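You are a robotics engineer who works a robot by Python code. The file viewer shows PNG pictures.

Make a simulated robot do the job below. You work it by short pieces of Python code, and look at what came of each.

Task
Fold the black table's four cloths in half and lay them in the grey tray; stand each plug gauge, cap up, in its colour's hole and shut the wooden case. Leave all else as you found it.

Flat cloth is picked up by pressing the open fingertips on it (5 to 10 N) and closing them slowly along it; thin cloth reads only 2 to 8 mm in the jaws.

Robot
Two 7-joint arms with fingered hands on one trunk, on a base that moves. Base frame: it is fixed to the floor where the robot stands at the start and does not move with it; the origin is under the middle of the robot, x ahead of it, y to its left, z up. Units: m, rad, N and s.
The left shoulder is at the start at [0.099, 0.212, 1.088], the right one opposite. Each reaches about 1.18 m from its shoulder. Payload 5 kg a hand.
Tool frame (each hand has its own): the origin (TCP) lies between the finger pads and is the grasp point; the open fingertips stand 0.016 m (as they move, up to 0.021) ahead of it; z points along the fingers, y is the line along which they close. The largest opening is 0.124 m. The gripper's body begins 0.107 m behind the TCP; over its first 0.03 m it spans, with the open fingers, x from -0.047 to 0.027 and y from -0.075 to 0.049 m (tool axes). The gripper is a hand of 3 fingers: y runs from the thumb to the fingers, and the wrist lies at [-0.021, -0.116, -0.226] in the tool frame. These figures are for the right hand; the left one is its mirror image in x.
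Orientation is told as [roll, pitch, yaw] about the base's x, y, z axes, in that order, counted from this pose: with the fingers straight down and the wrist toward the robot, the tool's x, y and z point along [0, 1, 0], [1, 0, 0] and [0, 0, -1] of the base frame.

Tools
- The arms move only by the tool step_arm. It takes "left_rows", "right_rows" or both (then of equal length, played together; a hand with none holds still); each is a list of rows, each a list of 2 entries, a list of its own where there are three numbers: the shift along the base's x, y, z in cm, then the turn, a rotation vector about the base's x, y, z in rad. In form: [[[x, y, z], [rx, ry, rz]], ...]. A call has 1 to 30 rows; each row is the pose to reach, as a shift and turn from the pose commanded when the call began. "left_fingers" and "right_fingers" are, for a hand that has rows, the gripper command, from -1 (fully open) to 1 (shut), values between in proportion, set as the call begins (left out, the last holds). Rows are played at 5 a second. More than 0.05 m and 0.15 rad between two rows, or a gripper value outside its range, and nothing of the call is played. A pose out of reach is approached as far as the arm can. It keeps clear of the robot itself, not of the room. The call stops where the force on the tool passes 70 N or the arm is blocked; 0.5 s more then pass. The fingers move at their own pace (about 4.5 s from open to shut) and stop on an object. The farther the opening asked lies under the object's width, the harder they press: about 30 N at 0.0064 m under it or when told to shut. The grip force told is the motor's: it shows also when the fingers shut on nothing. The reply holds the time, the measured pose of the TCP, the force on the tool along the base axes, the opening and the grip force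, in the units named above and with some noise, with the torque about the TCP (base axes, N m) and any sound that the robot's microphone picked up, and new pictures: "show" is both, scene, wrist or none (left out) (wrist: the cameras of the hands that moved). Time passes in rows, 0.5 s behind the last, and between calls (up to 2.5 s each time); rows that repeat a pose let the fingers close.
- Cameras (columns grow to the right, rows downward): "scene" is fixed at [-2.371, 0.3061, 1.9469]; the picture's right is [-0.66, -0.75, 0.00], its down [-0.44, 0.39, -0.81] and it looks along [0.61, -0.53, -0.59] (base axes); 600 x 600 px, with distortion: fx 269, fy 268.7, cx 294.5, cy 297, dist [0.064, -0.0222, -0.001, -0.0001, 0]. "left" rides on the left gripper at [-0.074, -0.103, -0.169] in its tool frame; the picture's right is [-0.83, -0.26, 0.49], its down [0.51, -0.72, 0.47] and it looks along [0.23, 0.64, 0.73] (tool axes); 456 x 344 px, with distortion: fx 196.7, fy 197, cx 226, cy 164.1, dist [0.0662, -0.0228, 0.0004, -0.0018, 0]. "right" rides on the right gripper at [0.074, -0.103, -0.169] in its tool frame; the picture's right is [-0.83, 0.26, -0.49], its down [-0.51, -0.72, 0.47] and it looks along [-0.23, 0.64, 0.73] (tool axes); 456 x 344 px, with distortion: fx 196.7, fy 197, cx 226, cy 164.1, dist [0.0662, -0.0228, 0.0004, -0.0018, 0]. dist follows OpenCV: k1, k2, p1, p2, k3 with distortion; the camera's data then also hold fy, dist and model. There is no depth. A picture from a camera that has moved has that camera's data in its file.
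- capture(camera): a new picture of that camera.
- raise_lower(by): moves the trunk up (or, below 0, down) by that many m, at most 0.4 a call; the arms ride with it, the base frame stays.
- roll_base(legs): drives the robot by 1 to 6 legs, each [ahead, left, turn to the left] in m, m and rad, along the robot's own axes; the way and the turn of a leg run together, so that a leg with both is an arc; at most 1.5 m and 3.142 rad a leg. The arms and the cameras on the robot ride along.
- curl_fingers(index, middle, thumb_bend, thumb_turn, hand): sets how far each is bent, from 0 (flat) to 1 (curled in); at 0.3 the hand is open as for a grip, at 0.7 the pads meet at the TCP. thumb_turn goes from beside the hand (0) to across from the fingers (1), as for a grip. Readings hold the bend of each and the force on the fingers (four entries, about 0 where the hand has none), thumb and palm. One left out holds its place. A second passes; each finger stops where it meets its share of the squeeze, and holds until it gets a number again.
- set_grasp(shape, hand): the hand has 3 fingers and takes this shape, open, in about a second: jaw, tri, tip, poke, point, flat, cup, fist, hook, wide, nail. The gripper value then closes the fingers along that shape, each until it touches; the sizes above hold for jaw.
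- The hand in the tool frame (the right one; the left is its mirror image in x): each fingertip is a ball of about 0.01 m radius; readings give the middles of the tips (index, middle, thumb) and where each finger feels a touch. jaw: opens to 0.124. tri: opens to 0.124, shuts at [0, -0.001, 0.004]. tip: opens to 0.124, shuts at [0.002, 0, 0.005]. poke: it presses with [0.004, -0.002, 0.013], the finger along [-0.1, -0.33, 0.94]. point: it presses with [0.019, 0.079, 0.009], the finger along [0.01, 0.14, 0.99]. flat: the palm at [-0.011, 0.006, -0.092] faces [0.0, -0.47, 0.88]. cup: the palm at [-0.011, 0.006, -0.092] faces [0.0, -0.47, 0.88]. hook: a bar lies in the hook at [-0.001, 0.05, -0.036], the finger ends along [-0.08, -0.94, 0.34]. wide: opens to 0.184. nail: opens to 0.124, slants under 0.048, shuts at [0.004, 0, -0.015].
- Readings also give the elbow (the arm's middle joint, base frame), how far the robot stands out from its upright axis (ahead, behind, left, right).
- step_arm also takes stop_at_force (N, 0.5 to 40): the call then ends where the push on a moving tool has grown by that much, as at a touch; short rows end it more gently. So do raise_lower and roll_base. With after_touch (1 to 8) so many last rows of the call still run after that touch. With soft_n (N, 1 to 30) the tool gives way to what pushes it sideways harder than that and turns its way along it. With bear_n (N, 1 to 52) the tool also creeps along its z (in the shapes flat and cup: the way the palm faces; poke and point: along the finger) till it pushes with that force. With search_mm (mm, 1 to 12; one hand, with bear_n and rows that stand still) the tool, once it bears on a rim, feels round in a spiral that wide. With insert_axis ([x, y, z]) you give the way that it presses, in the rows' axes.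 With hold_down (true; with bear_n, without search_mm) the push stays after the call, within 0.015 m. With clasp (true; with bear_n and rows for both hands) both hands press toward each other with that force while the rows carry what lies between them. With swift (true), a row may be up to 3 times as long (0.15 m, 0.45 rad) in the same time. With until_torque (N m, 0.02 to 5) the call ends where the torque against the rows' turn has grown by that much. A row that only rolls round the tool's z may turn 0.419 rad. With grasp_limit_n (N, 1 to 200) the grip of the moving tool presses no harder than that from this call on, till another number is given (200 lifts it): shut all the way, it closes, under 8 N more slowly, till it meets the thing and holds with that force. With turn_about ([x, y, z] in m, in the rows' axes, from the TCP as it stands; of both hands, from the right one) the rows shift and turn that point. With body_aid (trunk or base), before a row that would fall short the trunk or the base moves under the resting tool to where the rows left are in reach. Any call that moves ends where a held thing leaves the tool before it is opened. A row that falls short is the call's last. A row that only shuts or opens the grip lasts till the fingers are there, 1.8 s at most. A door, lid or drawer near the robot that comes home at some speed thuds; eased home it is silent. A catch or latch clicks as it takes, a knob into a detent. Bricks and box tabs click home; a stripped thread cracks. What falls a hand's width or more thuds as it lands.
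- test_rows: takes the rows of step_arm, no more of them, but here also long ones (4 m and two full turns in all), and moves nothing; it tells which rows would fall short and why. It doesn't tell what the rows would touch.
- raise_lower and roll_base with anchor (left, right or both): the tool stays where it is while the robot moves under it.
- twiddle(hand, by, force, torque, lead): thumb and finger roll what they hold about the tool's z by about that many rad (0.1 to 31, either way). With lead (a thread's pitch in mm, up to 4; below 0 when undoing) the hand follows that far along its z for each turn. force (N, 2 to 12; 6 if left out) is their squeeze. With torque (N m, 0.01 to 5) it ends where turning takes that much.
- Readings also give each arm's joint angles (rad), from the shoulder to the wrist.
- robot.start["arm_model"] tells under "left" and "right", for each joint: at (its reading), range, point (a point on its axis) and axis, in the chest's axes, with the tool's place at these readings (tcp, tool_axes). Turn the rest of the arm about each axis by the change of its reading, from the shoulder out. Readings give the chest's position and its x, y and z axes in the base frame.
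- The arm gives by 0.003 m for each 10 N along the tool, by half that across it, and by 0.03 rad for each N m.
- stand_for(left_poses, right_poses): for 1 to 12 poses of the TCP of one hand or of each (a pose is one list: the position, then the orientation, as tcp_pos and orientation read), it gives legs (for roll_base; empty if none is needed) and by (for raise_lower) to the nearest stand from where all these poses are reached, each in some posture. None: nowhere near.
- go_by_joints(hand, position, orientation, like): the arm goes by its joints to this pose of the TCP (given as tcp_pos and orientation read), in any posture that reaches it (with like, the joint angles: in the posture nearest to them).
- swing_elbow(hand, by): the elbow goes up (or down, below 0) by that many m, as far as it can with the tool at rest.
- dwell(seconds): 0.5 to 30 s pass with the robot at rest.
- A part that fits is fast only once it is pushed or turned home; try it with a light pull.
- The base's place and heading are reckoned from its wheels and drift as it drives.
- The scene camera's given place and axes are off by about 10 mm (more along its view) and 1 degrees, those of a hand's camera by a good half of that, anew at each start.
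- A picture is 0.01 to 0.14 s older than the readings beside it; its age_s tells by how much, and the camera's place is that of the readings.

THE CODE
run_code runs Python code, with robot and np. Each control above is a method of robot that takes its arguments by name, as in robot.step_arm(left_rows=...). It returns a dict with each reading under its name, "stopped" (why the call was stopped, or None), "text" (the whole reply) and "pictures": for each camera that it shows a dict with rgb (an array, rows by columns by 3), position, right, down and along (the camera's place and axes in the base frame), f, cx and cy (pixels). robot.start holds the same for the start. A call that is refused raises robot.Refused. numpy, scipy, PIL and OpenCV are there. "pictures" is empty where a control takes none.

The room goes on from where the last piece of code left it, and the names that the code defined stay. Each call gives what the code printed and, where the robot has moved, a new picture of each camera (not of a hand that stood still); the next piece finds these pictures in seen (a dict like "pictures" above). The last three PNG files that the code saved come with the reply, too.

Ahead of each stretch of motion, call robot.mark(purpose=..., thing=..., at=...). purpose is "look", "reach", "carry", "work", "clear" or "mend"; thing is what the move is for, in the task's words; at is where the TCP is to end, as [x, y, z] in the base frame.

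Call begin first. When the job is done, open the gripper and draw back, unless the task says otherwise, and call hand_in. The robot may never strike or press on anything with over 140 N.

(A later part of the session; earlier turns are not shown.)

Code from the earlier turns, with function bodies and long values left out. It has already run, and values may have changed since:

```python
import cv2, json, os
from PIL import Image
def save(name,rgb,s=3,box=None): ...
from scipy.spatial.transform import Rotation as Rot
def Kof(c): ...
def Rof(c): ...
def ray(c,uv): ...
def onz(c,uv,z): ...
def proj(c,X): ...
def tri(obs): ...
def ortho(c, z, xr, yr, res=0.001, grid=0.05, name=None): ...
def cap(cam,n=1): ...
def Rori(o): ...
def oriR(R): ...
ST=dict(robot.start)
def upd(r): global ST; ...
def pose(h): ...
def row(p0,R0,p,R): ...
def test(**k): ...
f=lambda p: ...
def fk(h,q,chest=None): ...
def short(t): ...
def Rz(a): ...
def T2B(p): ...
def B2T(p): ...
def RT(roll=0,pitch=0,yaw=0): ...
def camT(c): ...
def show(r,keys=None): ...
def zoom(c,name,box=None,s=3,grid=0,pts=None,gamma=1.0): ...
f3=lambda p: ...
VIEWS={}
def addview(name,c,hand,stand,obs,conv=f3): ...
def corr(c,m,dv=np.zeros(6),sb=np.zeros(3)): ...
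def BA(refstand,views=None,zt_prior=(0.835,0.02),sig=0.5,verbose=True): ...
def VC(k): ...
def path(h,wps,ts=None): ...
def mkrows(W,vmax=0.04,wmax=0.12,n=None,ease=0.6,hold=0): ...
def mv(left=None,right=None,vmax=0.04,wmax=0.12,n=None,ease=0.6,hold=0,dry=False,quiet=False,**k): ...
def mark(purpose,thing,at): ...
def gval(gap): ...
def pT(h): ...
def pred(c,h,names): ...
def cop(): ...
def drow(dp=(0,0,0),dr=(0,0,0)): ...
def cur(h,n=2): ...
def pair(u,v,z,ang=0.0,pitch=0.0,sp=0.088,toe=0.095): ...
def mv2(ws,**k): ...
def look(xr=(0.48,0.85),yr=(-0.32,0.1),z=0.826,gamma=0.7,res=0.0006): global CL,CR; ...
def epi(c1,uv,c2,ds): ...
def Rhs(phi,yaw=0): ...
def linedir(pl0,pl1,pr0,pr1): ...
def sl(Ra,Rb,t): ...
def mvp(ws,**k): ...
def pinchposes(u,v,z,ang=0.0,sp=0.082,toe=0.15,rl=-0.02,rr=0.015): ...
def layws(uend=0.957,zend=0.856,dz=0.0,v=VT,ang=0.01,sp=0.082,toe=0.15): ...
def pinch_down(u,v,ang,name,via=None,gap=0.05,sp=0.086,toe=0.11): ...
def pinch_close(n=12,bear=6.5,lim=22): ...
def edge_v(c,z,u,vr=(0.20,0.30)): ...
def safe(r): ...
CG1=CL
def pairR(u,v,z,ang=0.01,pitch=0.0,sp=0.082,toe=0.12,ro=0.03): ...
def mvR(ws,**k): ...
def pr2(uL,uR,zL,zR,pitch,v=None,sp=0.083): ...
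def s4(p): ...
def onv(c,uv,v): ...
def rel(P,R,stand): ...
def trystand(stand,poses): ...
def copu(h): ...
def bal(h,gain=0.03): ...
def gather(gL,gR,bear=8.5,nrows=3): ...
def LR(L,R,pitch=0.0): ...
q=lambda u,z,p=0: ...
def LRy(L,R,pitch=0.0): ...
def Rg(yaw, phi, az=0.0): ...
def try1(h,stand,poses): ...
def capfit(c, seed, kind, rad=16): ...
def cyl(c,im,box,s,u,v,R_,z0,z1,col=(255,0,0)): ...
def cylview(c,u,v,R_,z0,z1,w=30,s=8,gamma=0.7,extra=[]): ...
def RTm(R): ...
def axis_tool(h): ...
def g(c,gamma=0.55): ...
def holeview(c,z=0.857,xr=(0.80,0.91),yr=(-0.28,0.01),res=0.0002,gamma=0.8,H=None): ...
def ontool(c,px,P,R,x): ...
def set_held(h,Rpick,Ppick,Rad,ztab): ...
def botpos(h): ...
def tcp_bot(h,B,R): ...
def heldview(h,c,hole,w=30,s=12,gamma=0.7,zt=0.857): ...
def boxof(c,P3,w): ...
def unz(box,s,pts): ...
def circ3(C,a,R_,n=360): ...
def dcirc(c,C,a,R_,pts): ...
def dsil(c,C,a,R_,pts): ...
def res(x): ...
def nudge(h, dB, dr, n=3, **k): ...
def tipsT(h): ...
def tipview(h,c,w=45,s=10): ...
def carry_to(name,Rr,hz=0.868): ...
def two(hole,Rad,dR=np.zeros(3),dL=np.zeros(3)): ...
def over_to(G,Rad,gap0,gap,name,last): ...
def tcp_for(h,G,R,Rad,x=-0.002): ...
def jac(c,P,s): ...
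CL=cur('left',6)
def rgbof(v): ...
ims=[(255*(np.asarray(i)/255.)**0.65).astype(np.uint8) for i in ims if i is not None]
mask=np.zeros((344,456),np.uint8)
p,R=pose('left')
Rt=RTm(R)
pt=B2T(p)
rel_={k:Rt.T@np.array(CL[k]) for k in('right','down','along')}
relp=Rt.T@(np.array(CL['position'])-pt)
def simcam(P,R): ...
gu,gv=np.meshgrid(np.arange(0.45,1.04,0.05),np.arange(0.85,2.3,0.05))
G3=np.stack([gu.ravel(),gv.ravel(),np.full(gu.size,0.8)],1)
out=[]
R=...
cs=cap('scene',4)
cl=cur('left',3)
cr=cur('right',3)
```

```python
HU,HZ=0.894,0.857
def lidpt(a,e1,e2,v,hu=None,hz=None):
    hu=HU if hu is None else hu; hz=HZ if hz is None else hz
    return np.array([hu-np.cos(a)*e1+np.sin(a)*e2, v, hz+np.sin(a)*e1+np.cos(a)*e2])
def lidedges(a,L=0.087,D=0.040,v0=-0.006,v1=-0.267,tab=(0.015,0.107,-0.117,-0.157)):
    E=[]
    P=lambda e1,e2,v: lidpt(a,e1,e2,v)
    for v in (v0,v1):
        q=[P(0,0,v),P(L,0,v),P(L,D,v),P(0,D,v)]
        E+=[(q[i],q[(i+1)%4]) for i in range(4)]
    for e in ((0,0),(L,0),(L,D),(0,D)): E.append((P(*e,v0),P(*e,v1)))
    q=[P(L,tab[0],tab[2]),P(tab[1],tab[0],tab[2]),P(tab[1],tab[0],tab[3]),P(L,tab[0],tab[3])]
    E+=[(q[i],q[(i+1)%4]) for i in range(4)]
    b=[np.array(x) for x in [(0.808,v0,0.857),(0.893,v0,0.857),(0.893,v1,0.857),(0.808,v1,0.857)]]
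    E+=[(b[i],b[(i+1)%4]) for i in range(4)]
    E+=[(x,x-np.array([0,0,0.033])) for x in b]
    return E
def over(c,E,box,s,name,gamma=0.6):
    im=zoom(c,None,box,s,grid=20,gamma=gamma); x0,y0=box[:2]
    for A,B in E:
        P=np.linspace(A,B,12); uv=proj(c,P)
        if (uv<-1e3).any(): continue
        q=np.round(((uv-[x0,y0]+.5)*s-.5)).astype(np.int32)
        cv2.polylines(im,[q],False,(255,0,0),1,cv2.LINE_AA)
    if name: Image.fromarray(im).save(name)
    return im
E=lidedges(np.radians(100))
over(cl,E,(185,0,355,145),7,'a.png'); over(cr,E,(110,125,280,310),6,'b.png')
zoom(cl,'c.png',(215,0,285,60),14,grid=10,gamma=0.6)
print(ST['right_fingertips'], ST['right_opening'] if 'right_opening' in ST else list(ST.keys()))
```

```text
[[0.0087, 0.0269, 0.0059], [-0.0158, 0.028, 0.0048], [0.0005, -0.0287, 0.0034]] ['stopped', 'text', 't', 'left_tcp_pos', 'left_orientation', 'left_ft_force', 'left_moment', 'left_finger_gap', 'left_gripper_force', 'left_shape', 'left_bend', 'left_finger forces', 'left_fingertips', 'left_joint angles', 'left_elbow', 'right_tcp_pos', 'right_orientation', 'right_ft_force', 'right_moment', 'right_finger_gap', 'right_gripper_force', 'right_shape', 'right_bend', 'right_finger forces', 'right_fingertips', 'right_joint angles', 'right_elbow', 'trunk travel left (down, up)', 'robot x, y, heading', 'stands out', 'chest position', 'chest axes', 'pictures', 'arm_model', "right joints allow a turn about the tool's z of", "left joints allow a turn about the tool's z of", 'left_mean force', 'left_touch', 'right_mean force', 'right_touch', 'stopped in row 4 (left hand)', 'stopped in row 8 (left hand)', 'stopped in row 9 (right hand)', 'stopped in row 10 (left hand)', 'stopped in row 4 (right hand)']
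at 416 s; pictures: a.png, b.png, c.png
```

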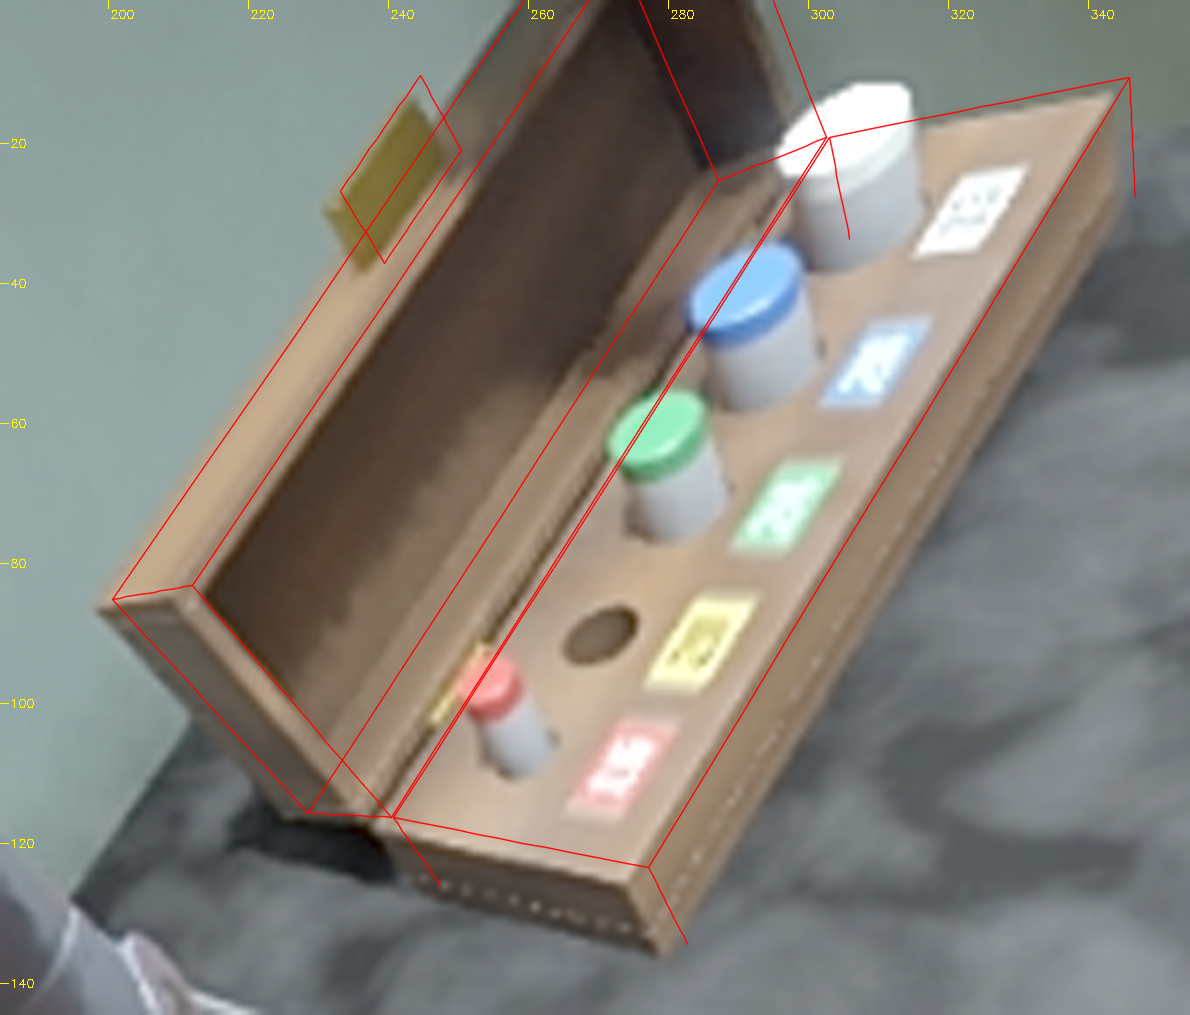

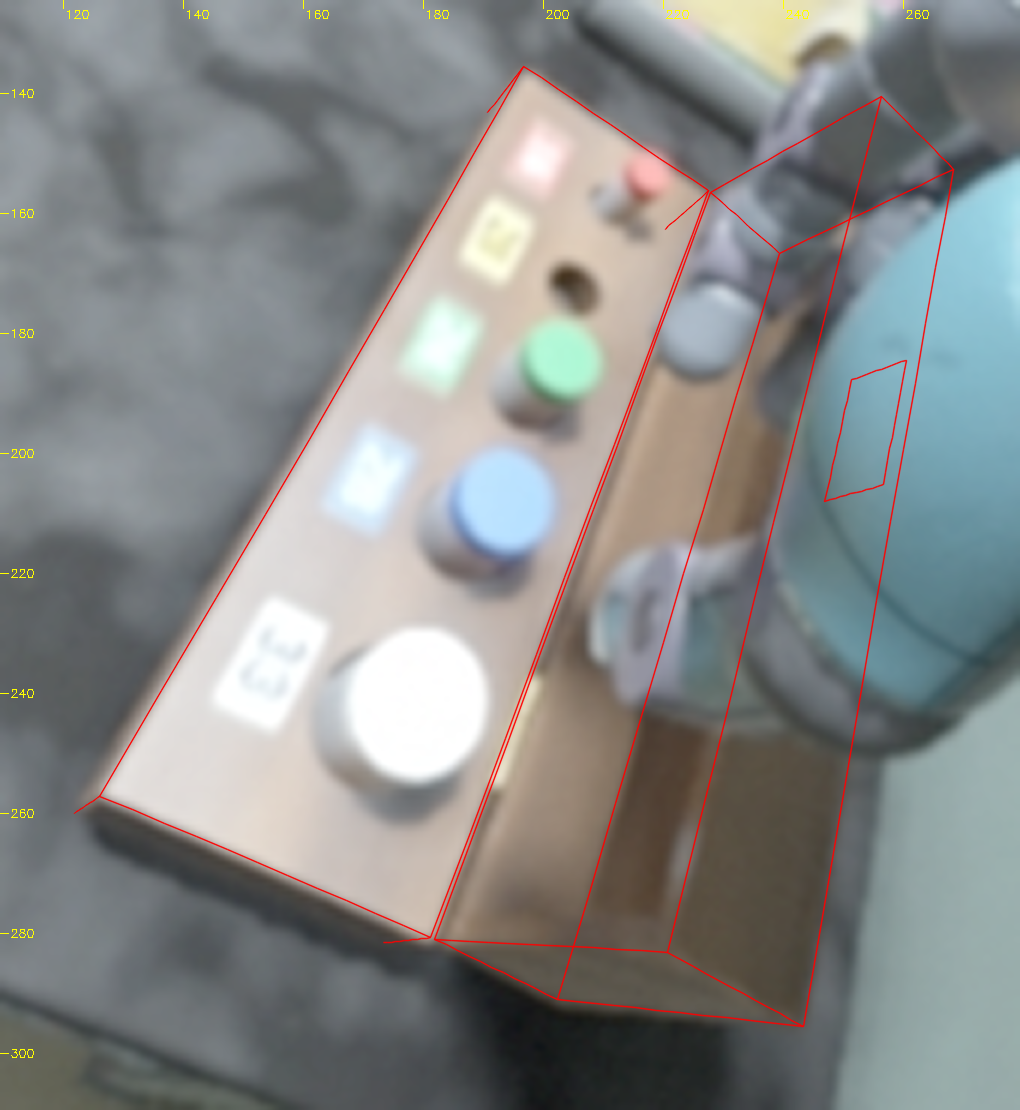

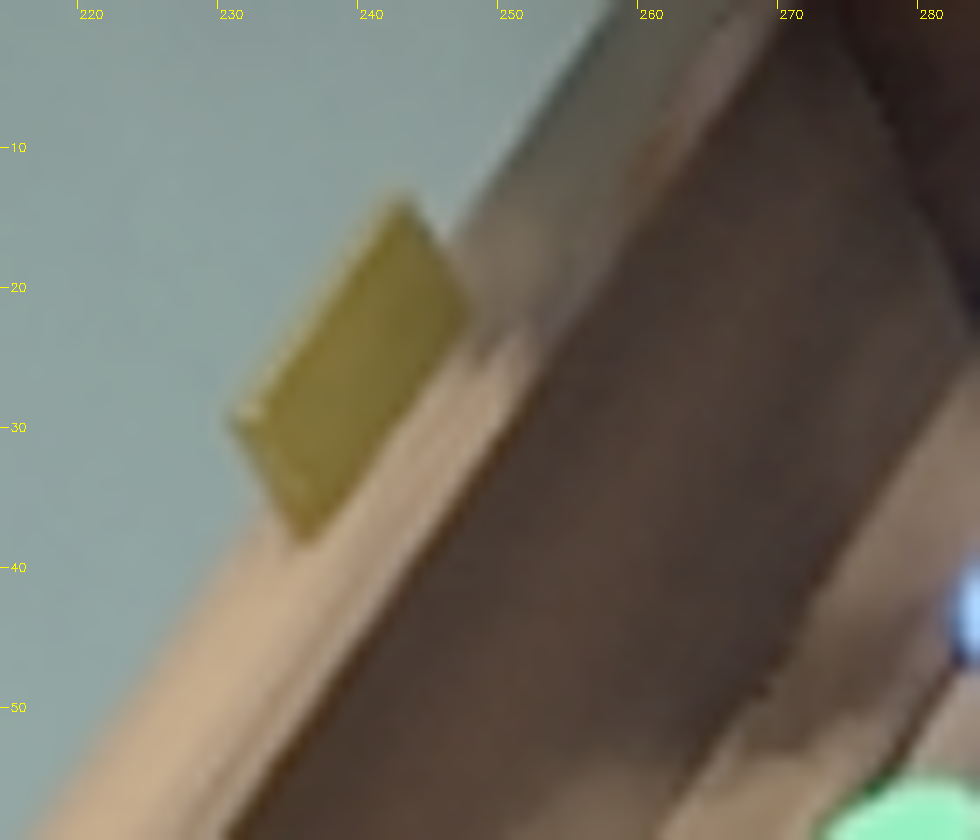

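```python
from scipy.optimize import minimize
LL,LD=0.087,0.041
def handpts(gap):
    h=gap/2+0.010
    F=[(h,0.005,0.010),(h+0.008,-0.0095,0.011),(h+0.016,-0.038,0.012),(h+0.010,-0.08,0.014)]
    T=[(-h,0.003,0.010),(-h-0.014,-0.021,0.0115),(-h-0.022,-0.06,0.016)]
    def dens(L):
        o=[]
        for a,b in zip(L[:-1],L[1:]): o+=list(np.linspace(a,b,6))
        return np.array(o)
    return dens(F),dens(T)
def boxd(p,lo,hi):
    q=np.maximum(np.array(lo)-p,p-np.array(hi)); return np.linalg.norm(np.maximum(q,0),axis=-1)+np.minimum(q.max(-1),0)
def clear(u,z,phi,a,gap):
    out=[]
    for P in handpts(gap):
        y=np.array([np.cos(phi),np.sin(phi)]); zz=np.array([np.sin(phi),-np.cos(phi)])
        W=np.array([u,z])+P[:,:1]*y+P[:,1:2]*zz
        d=W-[HU,HZ]; e=np.stack([d@[-np.cos(a),np.sin(a)],d@[np.sin(a),np.cos(a)]],1)
        dl=boxd(e,(0,0),(LL,LD))-P[:,2]; dt=boxd(e,(LL,0.015),(0.107,0.019))-P[:,2]
        db=boxd(W,(0.808,0.824),(0.893,0.857))-P[:,2]; dg=boxd(W,(0.845,0.857),(0.88,0.885))-P[:,2]
        out.append((dl.min(),dt.min(),db.min(),dg.min(),e[0]))
    return out
def tcp_from_finger(a,e1,e2,phi,gap):
    f=lidpt(a,e1,e2,0)[[0,2]]; h=gap/2+0.010
    y=np.array([np.cos(phi),np.sin(phi)]); zz=np.array([np.sin(phi),-np.cos(phi)])
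    return f-h*y-0.005*zz
GAP=0.054
keys=np.array([ # lid angle, finger e1, finger e2, hand lean
 [100,0.080,0.057,0],[94,0.081,0.051,0],[85,0.083,0.051,0],[75,0.078,0.051,0],[65,0.067,0.051,1],[55,0.057,0.051,4],[45,0.054,0.052,8],[35,0.051,0.053,14],[20,0.049,0.054,26],[10,0.048,0.054,35],[0,0.048,0.054,44]])
for k in keys:
    a,phi=np.radians(k[0]),np.radians(k[3]); u,z=tcp_from_finger(a,k[1],k[2],phi,GAP)
    F,T=clear(u,z,phi,a,GAP)
    print(k[0],'tcp %.4f %.4f'%(u,z),'F lid/tab',np.round(np.array(F[:2])*1e3,1),'T lid/tab/body/gauge',np.round(np.array(T[:4])*1e3,1),'thumb e',np.round(T[4],3))
```

```text
100.0 tcp 0.9270 0.9309 F lid/tab [ 6.  28.6] T lid/tab/body/gauge [ 6.2 26.  60.9 34. ] thumb e [ 0.069 -0.016]
94.0 tcp 0.9135 0.9392 F lid/tab [-0.  22.6] T lid/tab/body/gauge [13.  29.1 69.2 41.2] thumb e [ 0.078 -0.023]
85.0 tcp 0.9006 0.9491 F lid/tab [-0.  22.2] T lid/tab/body/gauge [13.  27.5 79.1 51.1] thumb e [ 0.091 -0.023]
75.0 tcp 0.8861 0.9505 F lid/tab [-0.  23.2] T lid/tab/body/gauge [13.3 25.  80.5 52.5] thumb e [ 0.099 -0.02 ]
65.0 tcp 0.8748 0.9436 F lid/tab [ 0.  27.7] T lid/tab/body/gauge [ 9.8 20.8 73.  45.4] thumb e [ 0.099 -0.016]
55.0 tcp 0.8658 0.9354 F lid/tab [ 0.  33.9] T lid/tab/body/gauge [ 5.1 15.7 62.8 37.5] thumb e [ 0.097 -0.011]
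45.0 tcp 0.8553 0.9318 F lid/tab [ 1.  36.7] T lid/tab/body/gauge [ 4.4  9.4 56.6 36.6] thumb e [ 0.1   -0.006]
35.0 tcp 0.8455 0.9256 F lid/tab [ 2.  39.5] T lid/tab/body/gauge [ 4.1  4.7 46.7 35. ] thumb e [ 0.101 -0.002]
20.0 tcp 0.8310 0.9128 F lid/tab [ 3.  41.7] T lid/tab/body/gauge [ 4.8  1.1 27.9 36.8] thumb e [0.102 0.002]
10.0 tcp 0.8229 0.9014 F lid/tab [ 3.  42.4] T lid/tab/body/gauge [ 4.7  0.  14.8 40.7] thumb e [0.102 0.003]
0.0 tcp 0.8159 0.8889 F lid/tab [ 3.  42.4] T lid/tab/body/gauge [ 5.6 -0.8  7.1 43.6] thumb e [0.103 0.004]
at 416 s; pictures: none, as the robot has not moved
```

```python
GAP=0.048; VT=-0.137
keys=np.array([[94,0.081,0.051,0],[85,0.083,0.051,0],[75,0.080,0.051,0],[65,0.071,0.051,0],[55,0.063,0.051,2],[45,0.058,0.052,7],[35,0.056,0.053,15],[20,0.055,0.0535,29],[10,0.055,0.0535,39],[3,0.055,0.0535,46],[0,0.055,0.0535,49]])
WP=[]
for k in keys:
    a,phi=np.radians(k[0]),np.radians(k[3]); u,z=tcp_from_finger(a,k[1],k[2],phi,GAP)
    F,T=clear(u,z,phi,a,GAP); WP.append((np.array([u,VT,z]),RT(0,-phi,0)))
    print(k[0],'tcp %.4f %.4f'%(u,z),'F lid/tab',np.round(np.array(F[:2])*1e3,1),'T lid/tab/body/gauge',np.round(np.array(T[:4])*1e3,1),'thumb e',np.round(T[4],3))
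print([np.round(np.array(x[:2])*1e3,1) for x in clear(0.927,0.932,0,np.radians(100),0.064)])
print(np.round(RTm(RT(0,-0.8,0)),2))
APP=[(np.array([0.903,-0.163,1.0]),Rg(0.78,0.02)),(np.array([0.926,-0.139,0.985]),Rg(0.17,0.0)),(np.array([0.927,VT,0.932]),RT(0,0,0))]
print(np.allclose(Rg(0,0),RT(0,0,0)))
print(test(right=[(T2B(p),R) for p,R in APP+WP]))
mv(right=APP,dry=True)
```

```text
94.0 tcp 0.9165 0.9392 F lid/tab [-0.  22.6] T lid/tab/body/gauge [ 7.  23.1 69.2 41.3] thumb e [ 0.078 -0.017]
85.0 tcp 0.9036 0.9491 F lid/tab [-0.  22.2] T lid/tab/body/gauge [ 7.  21.6 79.1 51.1] thumb e [ 0.091 -0.017]
75.0 tcp 0.8886 0.9525 F lid/tab [ 0.  22.8] T lid/tab/body/gauge [ 8.9 19.2 82.5 54.5] thumb e [ 0.1   -0.014]
65.0 tcp 0.8762 0.9479 F lid/tab [-0.  25.8] T lid/tab/body/gauge [ 7.5 14.8 77.9 50. ] thumb e [ 0.102 -0.01 ]
55.0 tcp 0.8655 0.9417 F lid/tab [-0. 30.] T lid/tab/body/gauge [ 5.5  9.4 70.5 44.2] thumb e [ 0.102 -0.005]
45.0 tcp 0.8554 0.9356 F lid/tab [ 1.  33.9] T lid/tab/body/gauge [ 4.4  4.3 61.5 39.2] thumb e [ 0.101 -0.   ]
35.0 tcp 0.8444 0.9286 F lid/tab [ 2. 36.] T lid/tab/body/gauge [ 4.2  1.5 49.9 35.6] thumb e [0.101 0.002]
20.0 tcp 0.8285 0.9140 F lid/tab [ 2.5 37.1] T lid/tab/body/gauge [ 4.1  0.1 28.7 35.9] thumb e [0.101 0.003]
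10.0 tcp 0.8196 0.9017 F lid/tab [ 2.5 37.1] T lid/tab/body/gauge [ 4.1  0.1 14.7 40. ] thumb e [0.101 0.003]
3.0 tcp 0.8147 0.8923 F lid/tab [ 2.5 37.1] T lid/tab/body/gauge [ 4.1  0.1  7.2 41.8] thumb e [0.101 0.003]
0.0 tcp 0.8129 0.8881 F lid/tab [ 2.5 37.1] T lid/tab/body/gauge [ 4.1  0.1  5.5 42.1] thumb e [0.101 0.003]
[array([10.7, 33. ]), array([11.4, 30.4])]
[[-0.    0.7   0.72]
 [ 1.   -0.    0.  ]
 [ 0.    0.72 -0.7 ]]
True
every row is in reach
right fingertips at the last pose, as now bent (base frame): [[0.81, 0.237, 0.906], [0.822, 0.214, 0.906], [0.779, 0.212, 0.865]]
17 rows every row is in reach
at 416 s; pictures: scene
```

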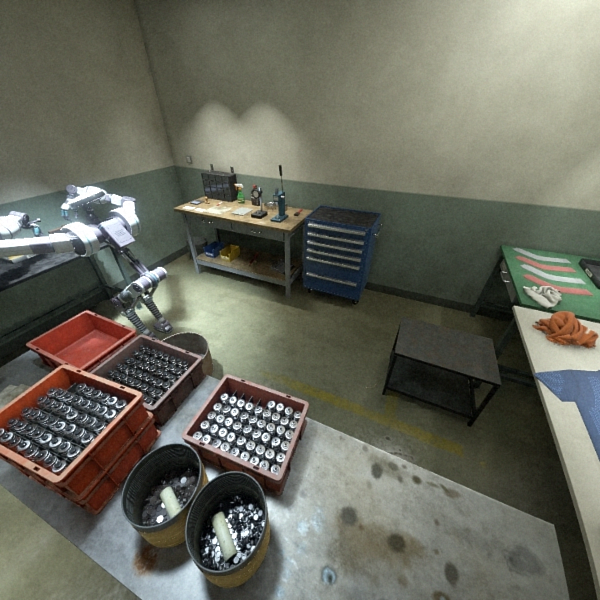

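```python
a=mkrows({'right':[(T2B(p),R) for p,R in APP]},0.04,0.12,20,0.6,0)['right_rows']
p0,R0=pose('right'); al=np.radians(100); worst=[]
for sh,rv in a:
    p=B2T(p0+np.array(sh)/100); R=RTm(Rot.from_rotvec(rv).as_matrix()@R0)
    t=np.array([[0.009,0.042,0.005],[-0.016,0.042,0.005],[0,-0.042,0.003]])@R.T+p
    d=t[:,[0,2]]-[HU,HZ]; e=np.stack([d@[-np.cos(al),np.sin(al)],d@[np.sin(al),np.cos(al)]],1)
    c=min((boxd(e,(0,0),(LL,LD))-0.01).min(),(boxd(e,(LL,0.015),(0.107,0.019))-0.01).min()); worst.append(c)
    print(np.round(p,3),round(c*1e3,1))
assert min(worst)>0.007
mark('reach','lid of the wooden case',APP[-1][0])
r=mv(right=APP,n=20,right_fingers=gval(0.064))
cl=cur('left',3); cr=cur('right',3)
over(cl,lidedges(al),(170,0,355,145),6,'a.png'); zoom(cr,'r.png',None,3,gamma=0.6)
print(tipsT('right'))
```

```text
[ 0.864 -0.202  1.   ] 48.0
[ 0.867 -0.199  1.   ] 44.1
[ 0.871 -0.195  1.   ] 39.8
[ 0.875 -0.191  1.   ] 35.4
[ 0.879 -0.187  1.   ] 31.4
[ 0.884 -0.182  1.   ] 28.3
[ 0.889 -0.177  1.   ] 26.6
[ 0.894 -0.173  1.   ] 26.3
[ 0.898 -0.168  1.   ] 26.9
[ 0.903 -0.163  1.   ] 25.7
[ 0.907 -0.159  1.   ] 26.0
[ 0.912 -0.154  0.999] 26.7
[ 0.917 -0.149  0.997] 27.9
[ 0.921 -0.145  0.994] 29.3
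[ 0.923 -0.142  0.991] 30.3
[ 0.925 -0.14   0.988] 30.6
[ 0.926 -0.139  0.983] 29.9
[ 0.927 -0.138  0.967] 21.9
[ 0.927 -0.137  0.947] 10.1
[ 0.927 -0.137  0.932] 10.7
t 420.4 stopped: None
left T [0.7393 0.1598 0.9599] ori [ 0.002  0.007 -0.6  ] F [0.2 0.2 0.2] gap 0.0339 grip 0.0 ff [0.0, 0.0, 0.0, 0.0, 0.0, 0.0] elbow [0.41 0.61 1.13]
right T [ 0.9267 -0.1369  0.9323] ori [ 0.004  0.002 -0.   ] F [-0.4  0.3 -0.4] gap 0.0621 grip 0.0 ff [0.0, 0.0, 0.1, 0.0, 0.0, 0.0] elbow [ 0.53 -0.5   1.13]
base T [ 0.047 -0.002] 0.0167
  > right joints allow a turn about the tool's z of: [2.618, -3.316]
[[ 0.9676773  -0.12734815  0.92675605]
 [ 0.96886989 -0.15205035  0.92715485]
 [ 0.88397971 -0.13663106  0.92958623]]
at 420 s; pictures: scene, right, a.png, r.png
```

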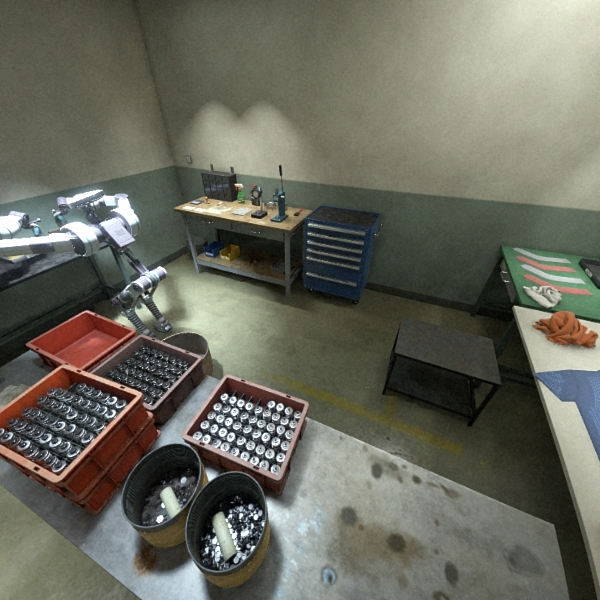

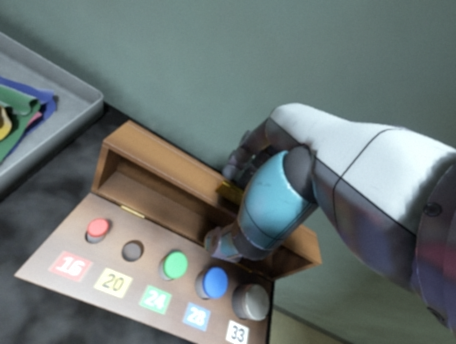

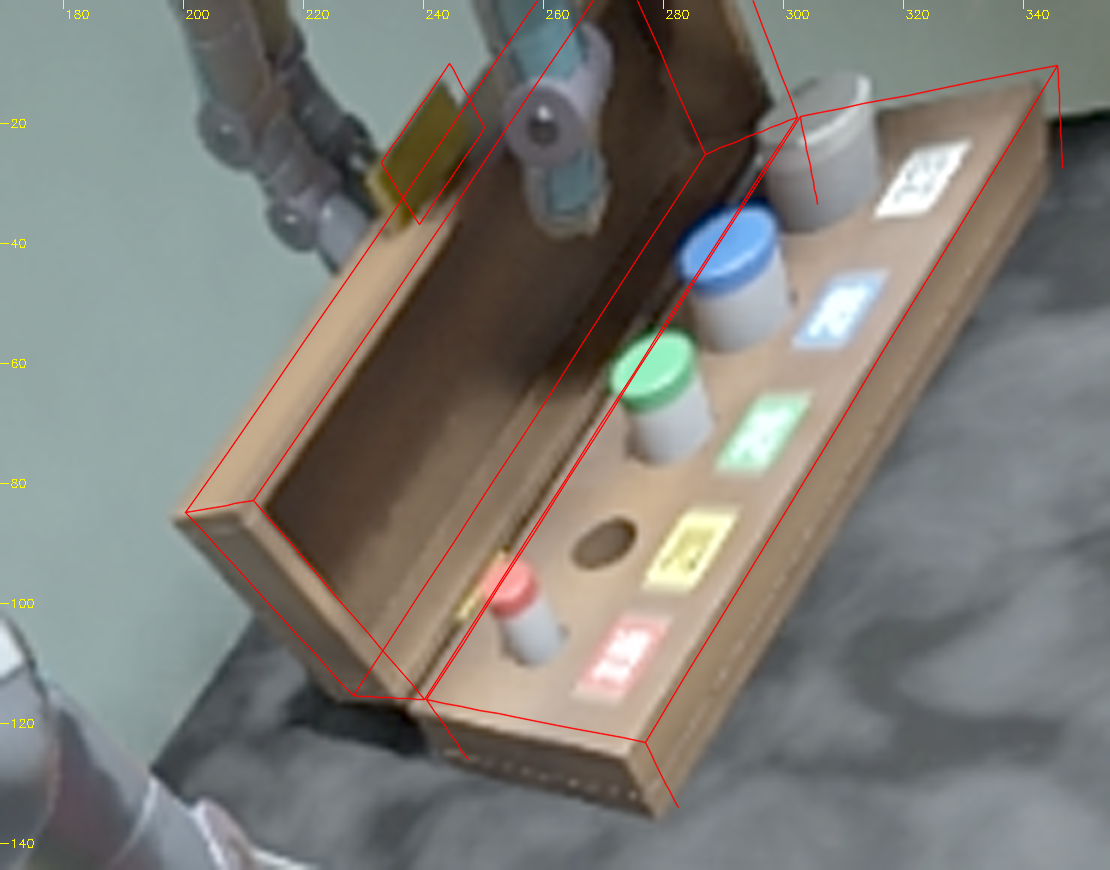

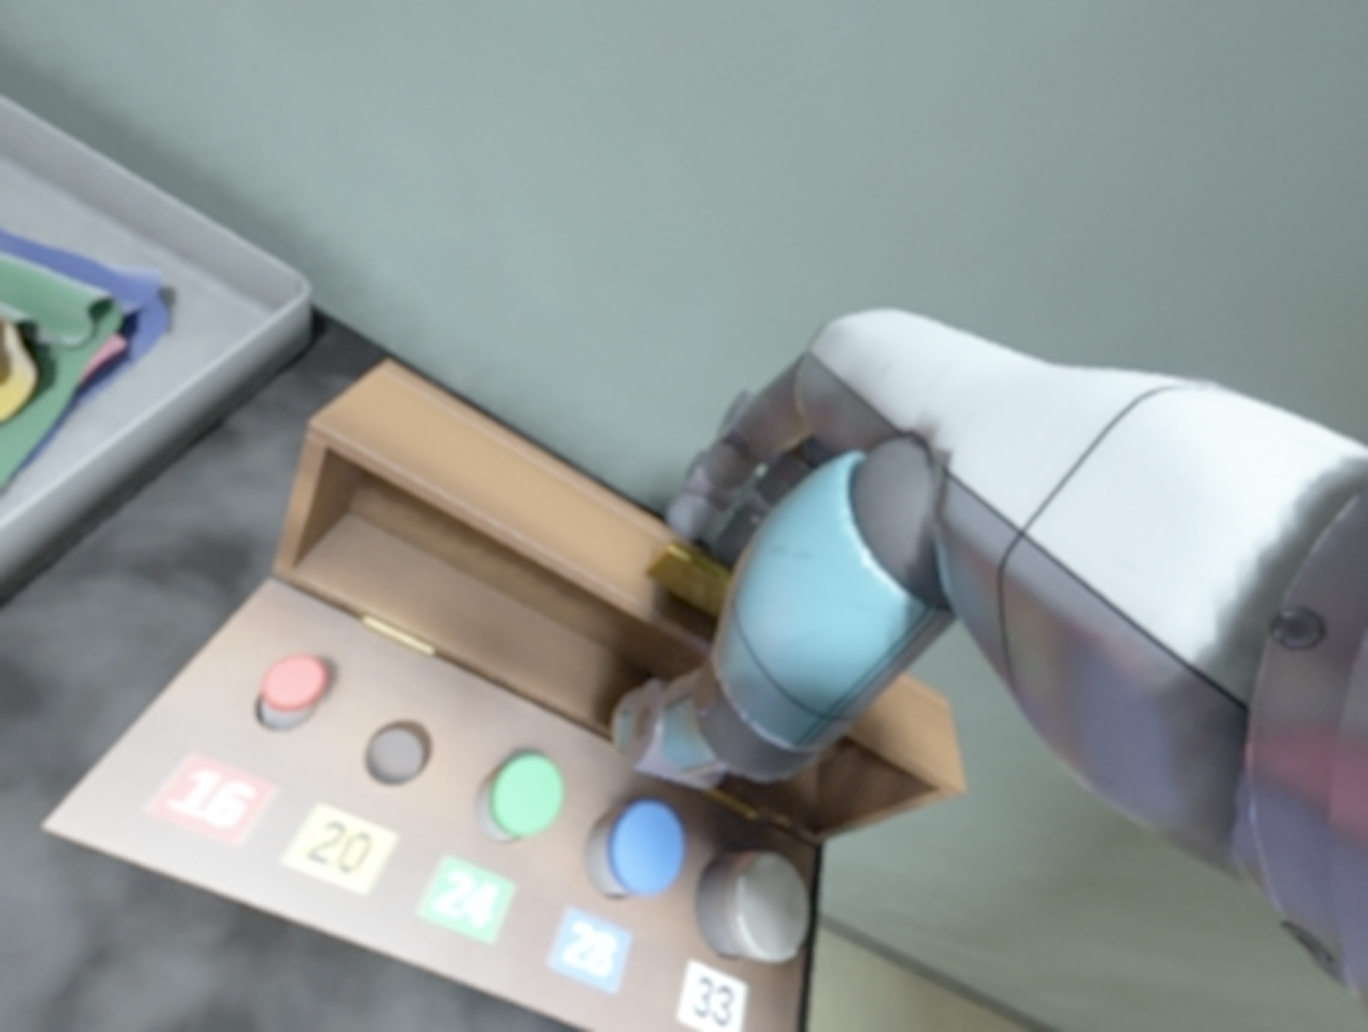

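```python
over(cr,lidedges(al),(0,100,340,344),4,'a.png')
px=lambda x,y:np.array([(x+.5)/3-.5,(y+.5)/3-.5])
print('front-left top',onz(cr,px(44,826),0.857),'back-left top',onz(cr,px(274,578),0.857),'back-right',onz(cr,px(818,840),0.857))
print('rim left',onv(cr,px(309,427),-0.006),'back top left',onv(cr,px(390,360),-0.006))
print('rim right',onv(cr,px(963,789),-0.267),'back top right',onv(cr,px(948,701),-0.267))
print('tab',onv(cr,px(648,568),-0.117),onv(cr,px(668,545),-0.117),onv(cr,px(676,540),-0.117))
zoom(cr,'b.png',(205,160,260,215),14,grid=10,gamma=0.6)
```

```text
front-left top [ 0.81097375 -0.00141994  0.857     ] back-left top [ 0.89657715 -0.00329794  0.857     ] back-right [ 0.89709456 -0.26693905  0.857     ]
rim left [ 0.90531239 -0.006       0.95208724] back top left [ 0.94458739 -0.006       0.9454667 ]
rim right [ 0.91179374 -0.267       0.94029542] back top right [ 0.94909813 -0.267       0.93496711]
tab [ 0.93358892 -0.117       0.93067542] [ 0.93769941 -0.117       0.94413764] [ 0.93647054 -0.117       0.95083097]
at 420 s; pictures: a.png, b.png
```

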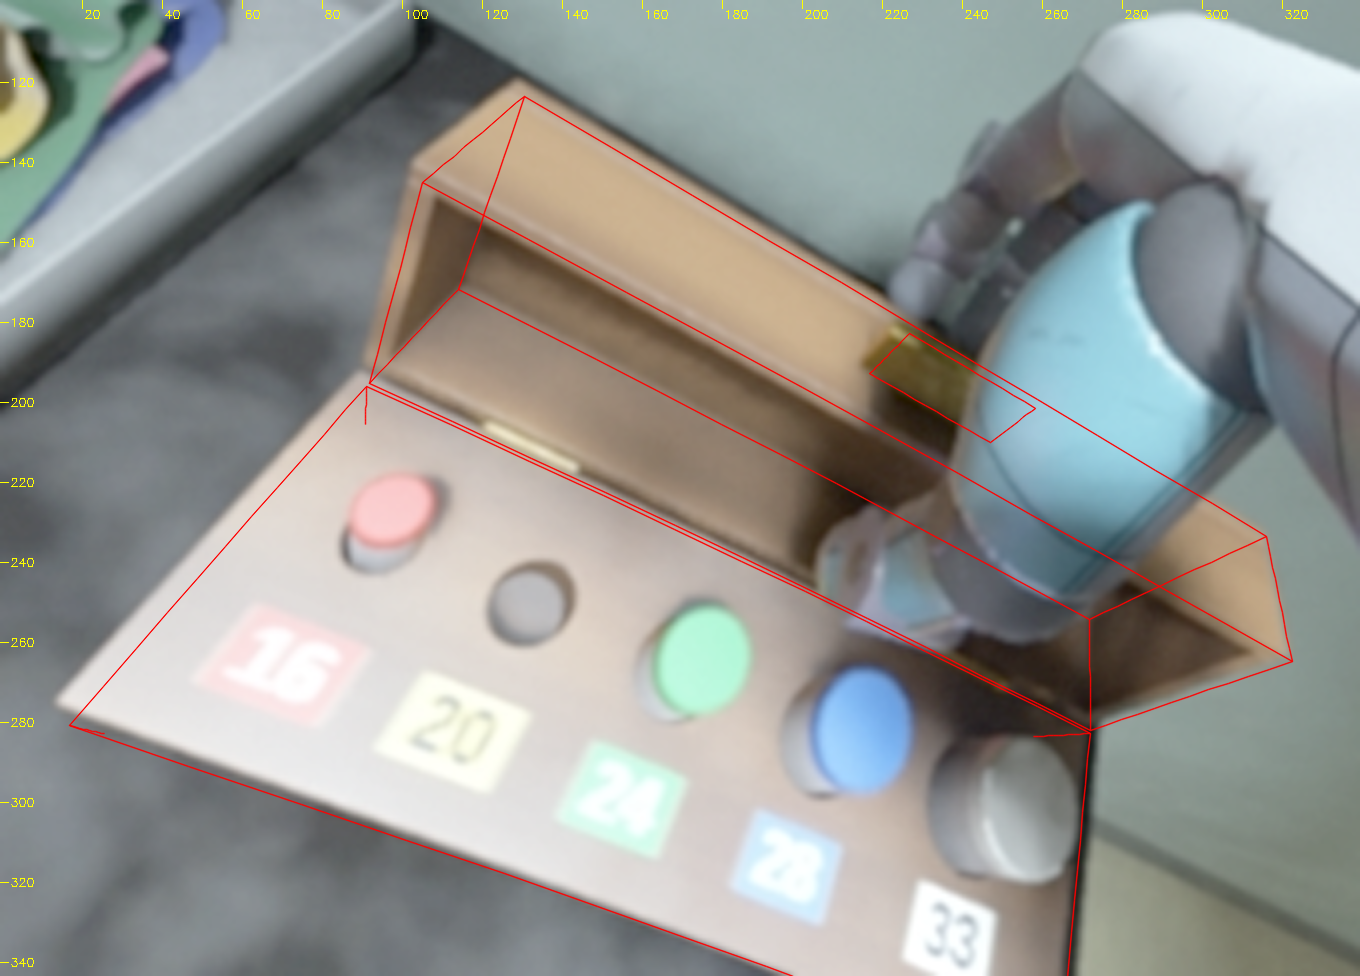

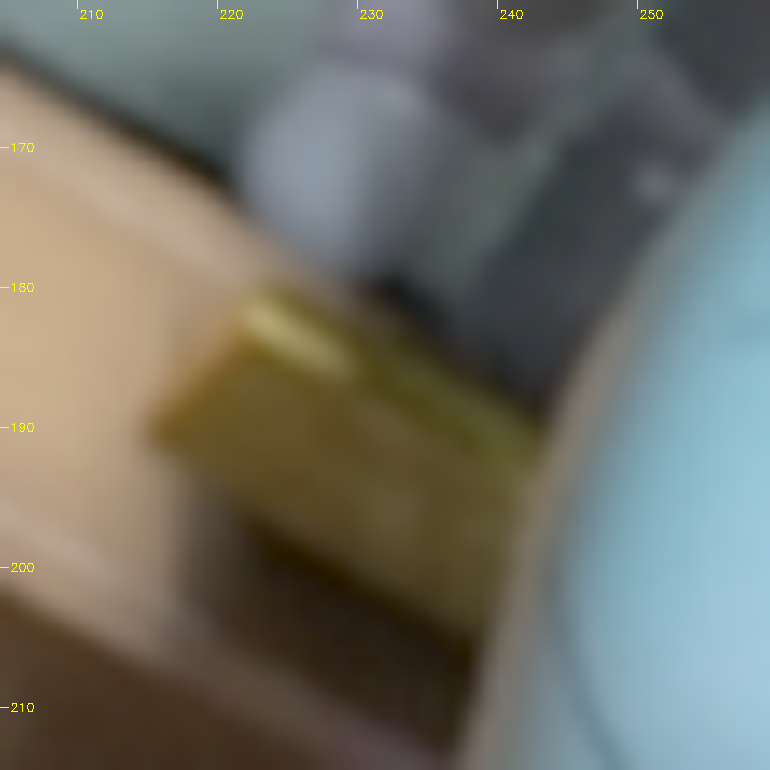

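```python
from scipy.optimize import least_squares
q=lambda x,y,s,x0=0,y0=0:np.array([(x+.5)/s-.5+x0,(y+.5)/s-.5+y0])
obsL={'btl':q(97,607,7,185),'riml':q(178,603,7,185),'hl':q(375,822,7,185),'fl':q(626,881,7,185),'flb':q(662,953,7,185),'fr':q(1115,92,7,185),'bbl':q(293,817,7,185),
      'tbl':q(305,548,14,215),'ttl':q(236,425,14,215),'ttr':q(404,198,14,215),'tbr':q(476,314,14,215)}
obsR={'fl':q(44,826,3),'hl':q(274,578,3),'hr':q(818,840,3),'riml':q(309,427,3),'btl':q(390,360,3),'rimr':q(963,789,3),'btr':q(948,701,3),
      'tbl':q(146,432,14,205,160),'ttl':q(240,320,14,205,160),'ttlb':q(272,285,14,205,160)}
def model(x):
    hu,v0,W,a,L,D,te,tt,tl,tw,sk,hz=x[:12]; v1=v0-W; vc=v0-W/2
    P=lambda e1,e2,v: lidpt(a,e1,e2,v,hu,hz)
    m={'btl':P(L,D,v0),'riml':P(L,0,v0),'hl':P(0,0,v0),'hr':P(0,0,v1),'bbl':P(0,D,v0),'rimr':P(L,0,v1),'btr':P(L,D,v1),
       'fl':np.array([hu-L,v0,hz]),'fr':np.array([hu-L,v1,hz]),'flb':np.array([hu-L,v0,hz-0.033]),
       'tbl':P(L,te,vc+tw),'tbr':P(L,te,vc-tw),'ttl':P(L+tl,te,vc+tw),'ttr':P(L+tl,te,vc-tw),'ttlb':P(L+tl,te+tt,vc+tw)}
    return {k:p+np.array([sk*(p[1]-vc),-sk*(p[0]-hu),0]) for k,p in m.items()}
def res(x):
    m=model(x); o=[]
    for k,uv in obsL.items(): o+=list(proj(cl,m[k]+x[12:15])[0]-uv)
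    for k,uv in obsR.items(): o+=list(proj(cr,m[k])[0]-uv)
    o+=[(x[11]-0.857)/0.002]+list(x[12:15]/0.004)
    return np.array(o)
x0=np.array([0.896,-0.003,0.263,np.radians(100),0.087,0.041,0.015,0.004,0.018,0.02,0,0.857,0,0,0])
s=least_squares(res,x0,x_scale=0.001)
print(dict(zip('hu v0 W a L D te tt tl tw sk hz du dv dz'.split(),np.round(s.x,4))),np.degrees(s.x[3])); print(np.round(s.fun,1))
```

```text
{'hu': np.float64(0.8967), 'v0': np.float64(-0.0026), 'W': np.float64(0.2626), 'a': np.float64(1.7325), 'L': np.float64(0.0866), 'D': np.float64(0.0399), 'te': np.float64(0.0148), 'tt': np.float64(0.0034), 'tl': np.float64(0.0167), 'tw': np.float64(0.0205), 'sk': np.float64(0.0054), 'hz': np.float64(0.857), 'du': np.float64(0.0011), 'dv': np.float64(0.0007), 'dz': np.float64(-0.0002)} 99.26349024617988
[-0.1  0.1 -0.5 -0.9 -0.5  0.5 -0.2 -0.3  0.4  0.1 -0.3 -0.7 -0.5  0.3
  0.9  0.2  0.6  0.5  0.3 -0.1 -0.   0.4  0.6  0.6 -0.2 -0.9 -1.1  0.4
  0.3 -0.4 -0.8  0.7  0.6  0.9 -0.2 -0.8 -0.3 -0.1  1.  -0.3 -0.6 -0.2
  0.   0.3  0.2 -0.1]
at 420 s; pictures: none, as the robot has not moved
```

```python
HU,HZ=0.8965,0.857; LL,LD=0.0866,0.040; VT=-0.136; GAP=0.048
def clear(u,z,phi,a,gap):
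    out=[]
    for P in handpts(gap):
        y=np.array([np.cos(phi),np.sin(phi)]); zz=np.array([np.sin(phi),-np.cos(phi)])
        W=np.array([u,z])+P[:,:1]*y+P[:,1:2]*zz
        d=W-[HU,HZ]; e=np.stack([d@[-np.cos(a),np.sin(a)],d@[np.sin(a),np.cos(a)]],1)
        dl=boxd(e,(0,0),(LL,LD))-P[:,2]; dt=boxd(e,(LL,0.0148),(0.1033,0.0182))-P[:,2]
        db=boxd(W,(0.810,0.824),(0.896,0.857))-P[:,2]; dg=boxd(W,(0.845,0.857),(0.88,0.885))-P[:,2]
        out.append((dl.min(),dt.min(),db.min(),dg.min(),e[0]))
    return out
keys=np.array([[94,0.078,0.050,0],[85,0.080,0.050,0],[75,0.078,0.050,0],[65,0.070,0.050,0.5],[55,0.0615,0.050,2],[45,0.056,0.051,6],[35,0.054,0.052,14],[20,0.0535,0.0528,28],[10,0.0535,0.0528,38],[3,0.0535,0.0528,45],[0,0.0535,0.0528,48]])
WP=[]
for k in keys:
    a,phi=np.radians(k[0]),np.radians(k[3]); u,z=tcp_from_finger(a,k[1],k[2],phi,GAP)
    F,T=clear(u,z,phi,a,GAP); WP.append((np.array([u,VT,z]),RT(0,-phi,0)))
    print(k[0],'tcp %.4f %.4f'%(u,z),'F lid/tab',np.round(np.array(F[:2])*1e3,1),'T lid/tab/body/gauge',np.round(np.array(T[:4])*1e3,1),'thumb e',np.round(T[4],4))
mark('work','lid of the wooden case',WP[-1][0])
r=mv(right=WP[:7],n=22,ease=0.4,right_fingers=gval(GAP),stop_at_force=5)
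cl=cur('left',3); cr=cur('right',3)
over(cl,lidedges(np.radians(35),LL,LD,-0.0026,-0.265,(0.0148,0.1033,-0.1135,-0.1545)),(190,0,370,155),6,'a.png'); zoom(cr,'r.png',None,3,gamma=0.6)
print(tipsT('right'))
```

```text
94.0 tcp 0.9178 0.9363 F lid/tab [ 0.  22.9] T lid/tab/body/gauge [ 8.  24.7 66.3 38.5] thumb e [ 0.0753 -0.018 ]
85.0 tcp 0.9053 0.9461 F lid/tab [ 0.  22.5] T lid/tab/body/gauge [ 7.6 22.4 76.1 48.1] thumb e [ 0.0879 -0.0176]
75.0 tcp 0.8906 0.9503 F lid/tab [ 0.  22.9] T lid/tab/body/gauge [ 8.7 20.  80.3 52.3] thumb e [ 0.0975 -0.0152]
65.0 tcp 0.8782 0.9463 F lid/tab [ 0.  25.9] T lid/tab/body/gauge [ 7.4 15.8 76.  48. ] thumb e [ 0.1   -0.011]
55.0 tcp 0.8680 0.9399 F lid/tab [ 0.  30.5] T lid/tab/body/gauge [ 4.9 10.3 68.7 41.8] thumb e [ 0.1002 -0.0059]
45.0 tcp 0.8586 0.9341 F lid/tab [ 1.  34.9] T lid/tab/body/gauge [ 3.8  4.5 60.5 37. ] thumb e [ 0.1003 -0.0006]
35.0 tcp 0.8479 0.9272 F lid/tab [ 2. 37.] T lid/tab/body/gauge [ 3.5  1.7 49.1 32.7] thumb e [0.1001 0.002 ]
20.0 tcp 0.8319 0.9134 F lid/tab [ 2.8 37.9] T lid/tab/body/gauge [ 3.9  0.1 28.3 32.8] thumb e [0.1005 0.0036]
10.0 tcp 0.8231 0.9013 F lid/tab [ 2.8 37.9] T lid/tab/body/gauge [ 3.9  0.1 14.1 36.8] thumb e [0.1005 0.0036]
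3.0 tcp 0.8183 0.8920 F lid/tab [ 2.8 37.9] T lid/tab/body/gauge [ 3.9  0.1  6.3 38.7] thumb e [0.1005 0.0036]
0.0 tcp 0.8165 0.8879 F lid/tab [ 2.8 37.9] T lid/tab/body/gauge [ 3.9  0.1  4.4 39. ] thumb e [0.1005 0.0036]
t 425.9 stopped: None
left T [0.7396 0.1597 0.9602] ori [ 0.002  0.005 -0.6  ] F [0.1 0.3 0.4] gap 0.0339 grip 0.0 ff [0.0, 0.0, 0.1, 0.1, 0.0, 0.1] elbow [0.41 0.61 1.13]
right T [ 0.8482 -0.1365  0.9279] ori [ 0.    -0.242 -0.003] F [ 0.2  0.1 -0.2] gap 0.0467 grip 0.0 ff [0.0, 0.1, 0.0, 0.0, 0.3, 0.0] elbow [ 0.49 -0.55  1.11]
base T [ 0.047 -0.002] 0.0167
  > right joints allow a turn about the tool's z of: [1.745, -4.014]
[[ 0.8818107  -0.1274626   0.93124401]
 [ 0.8826015  -0.15236538  0.93145969]
 [ 0.81413685 -0.13673714  0.91526829]]
at 426 s; pictures: scene, right, a.png, r.png
```

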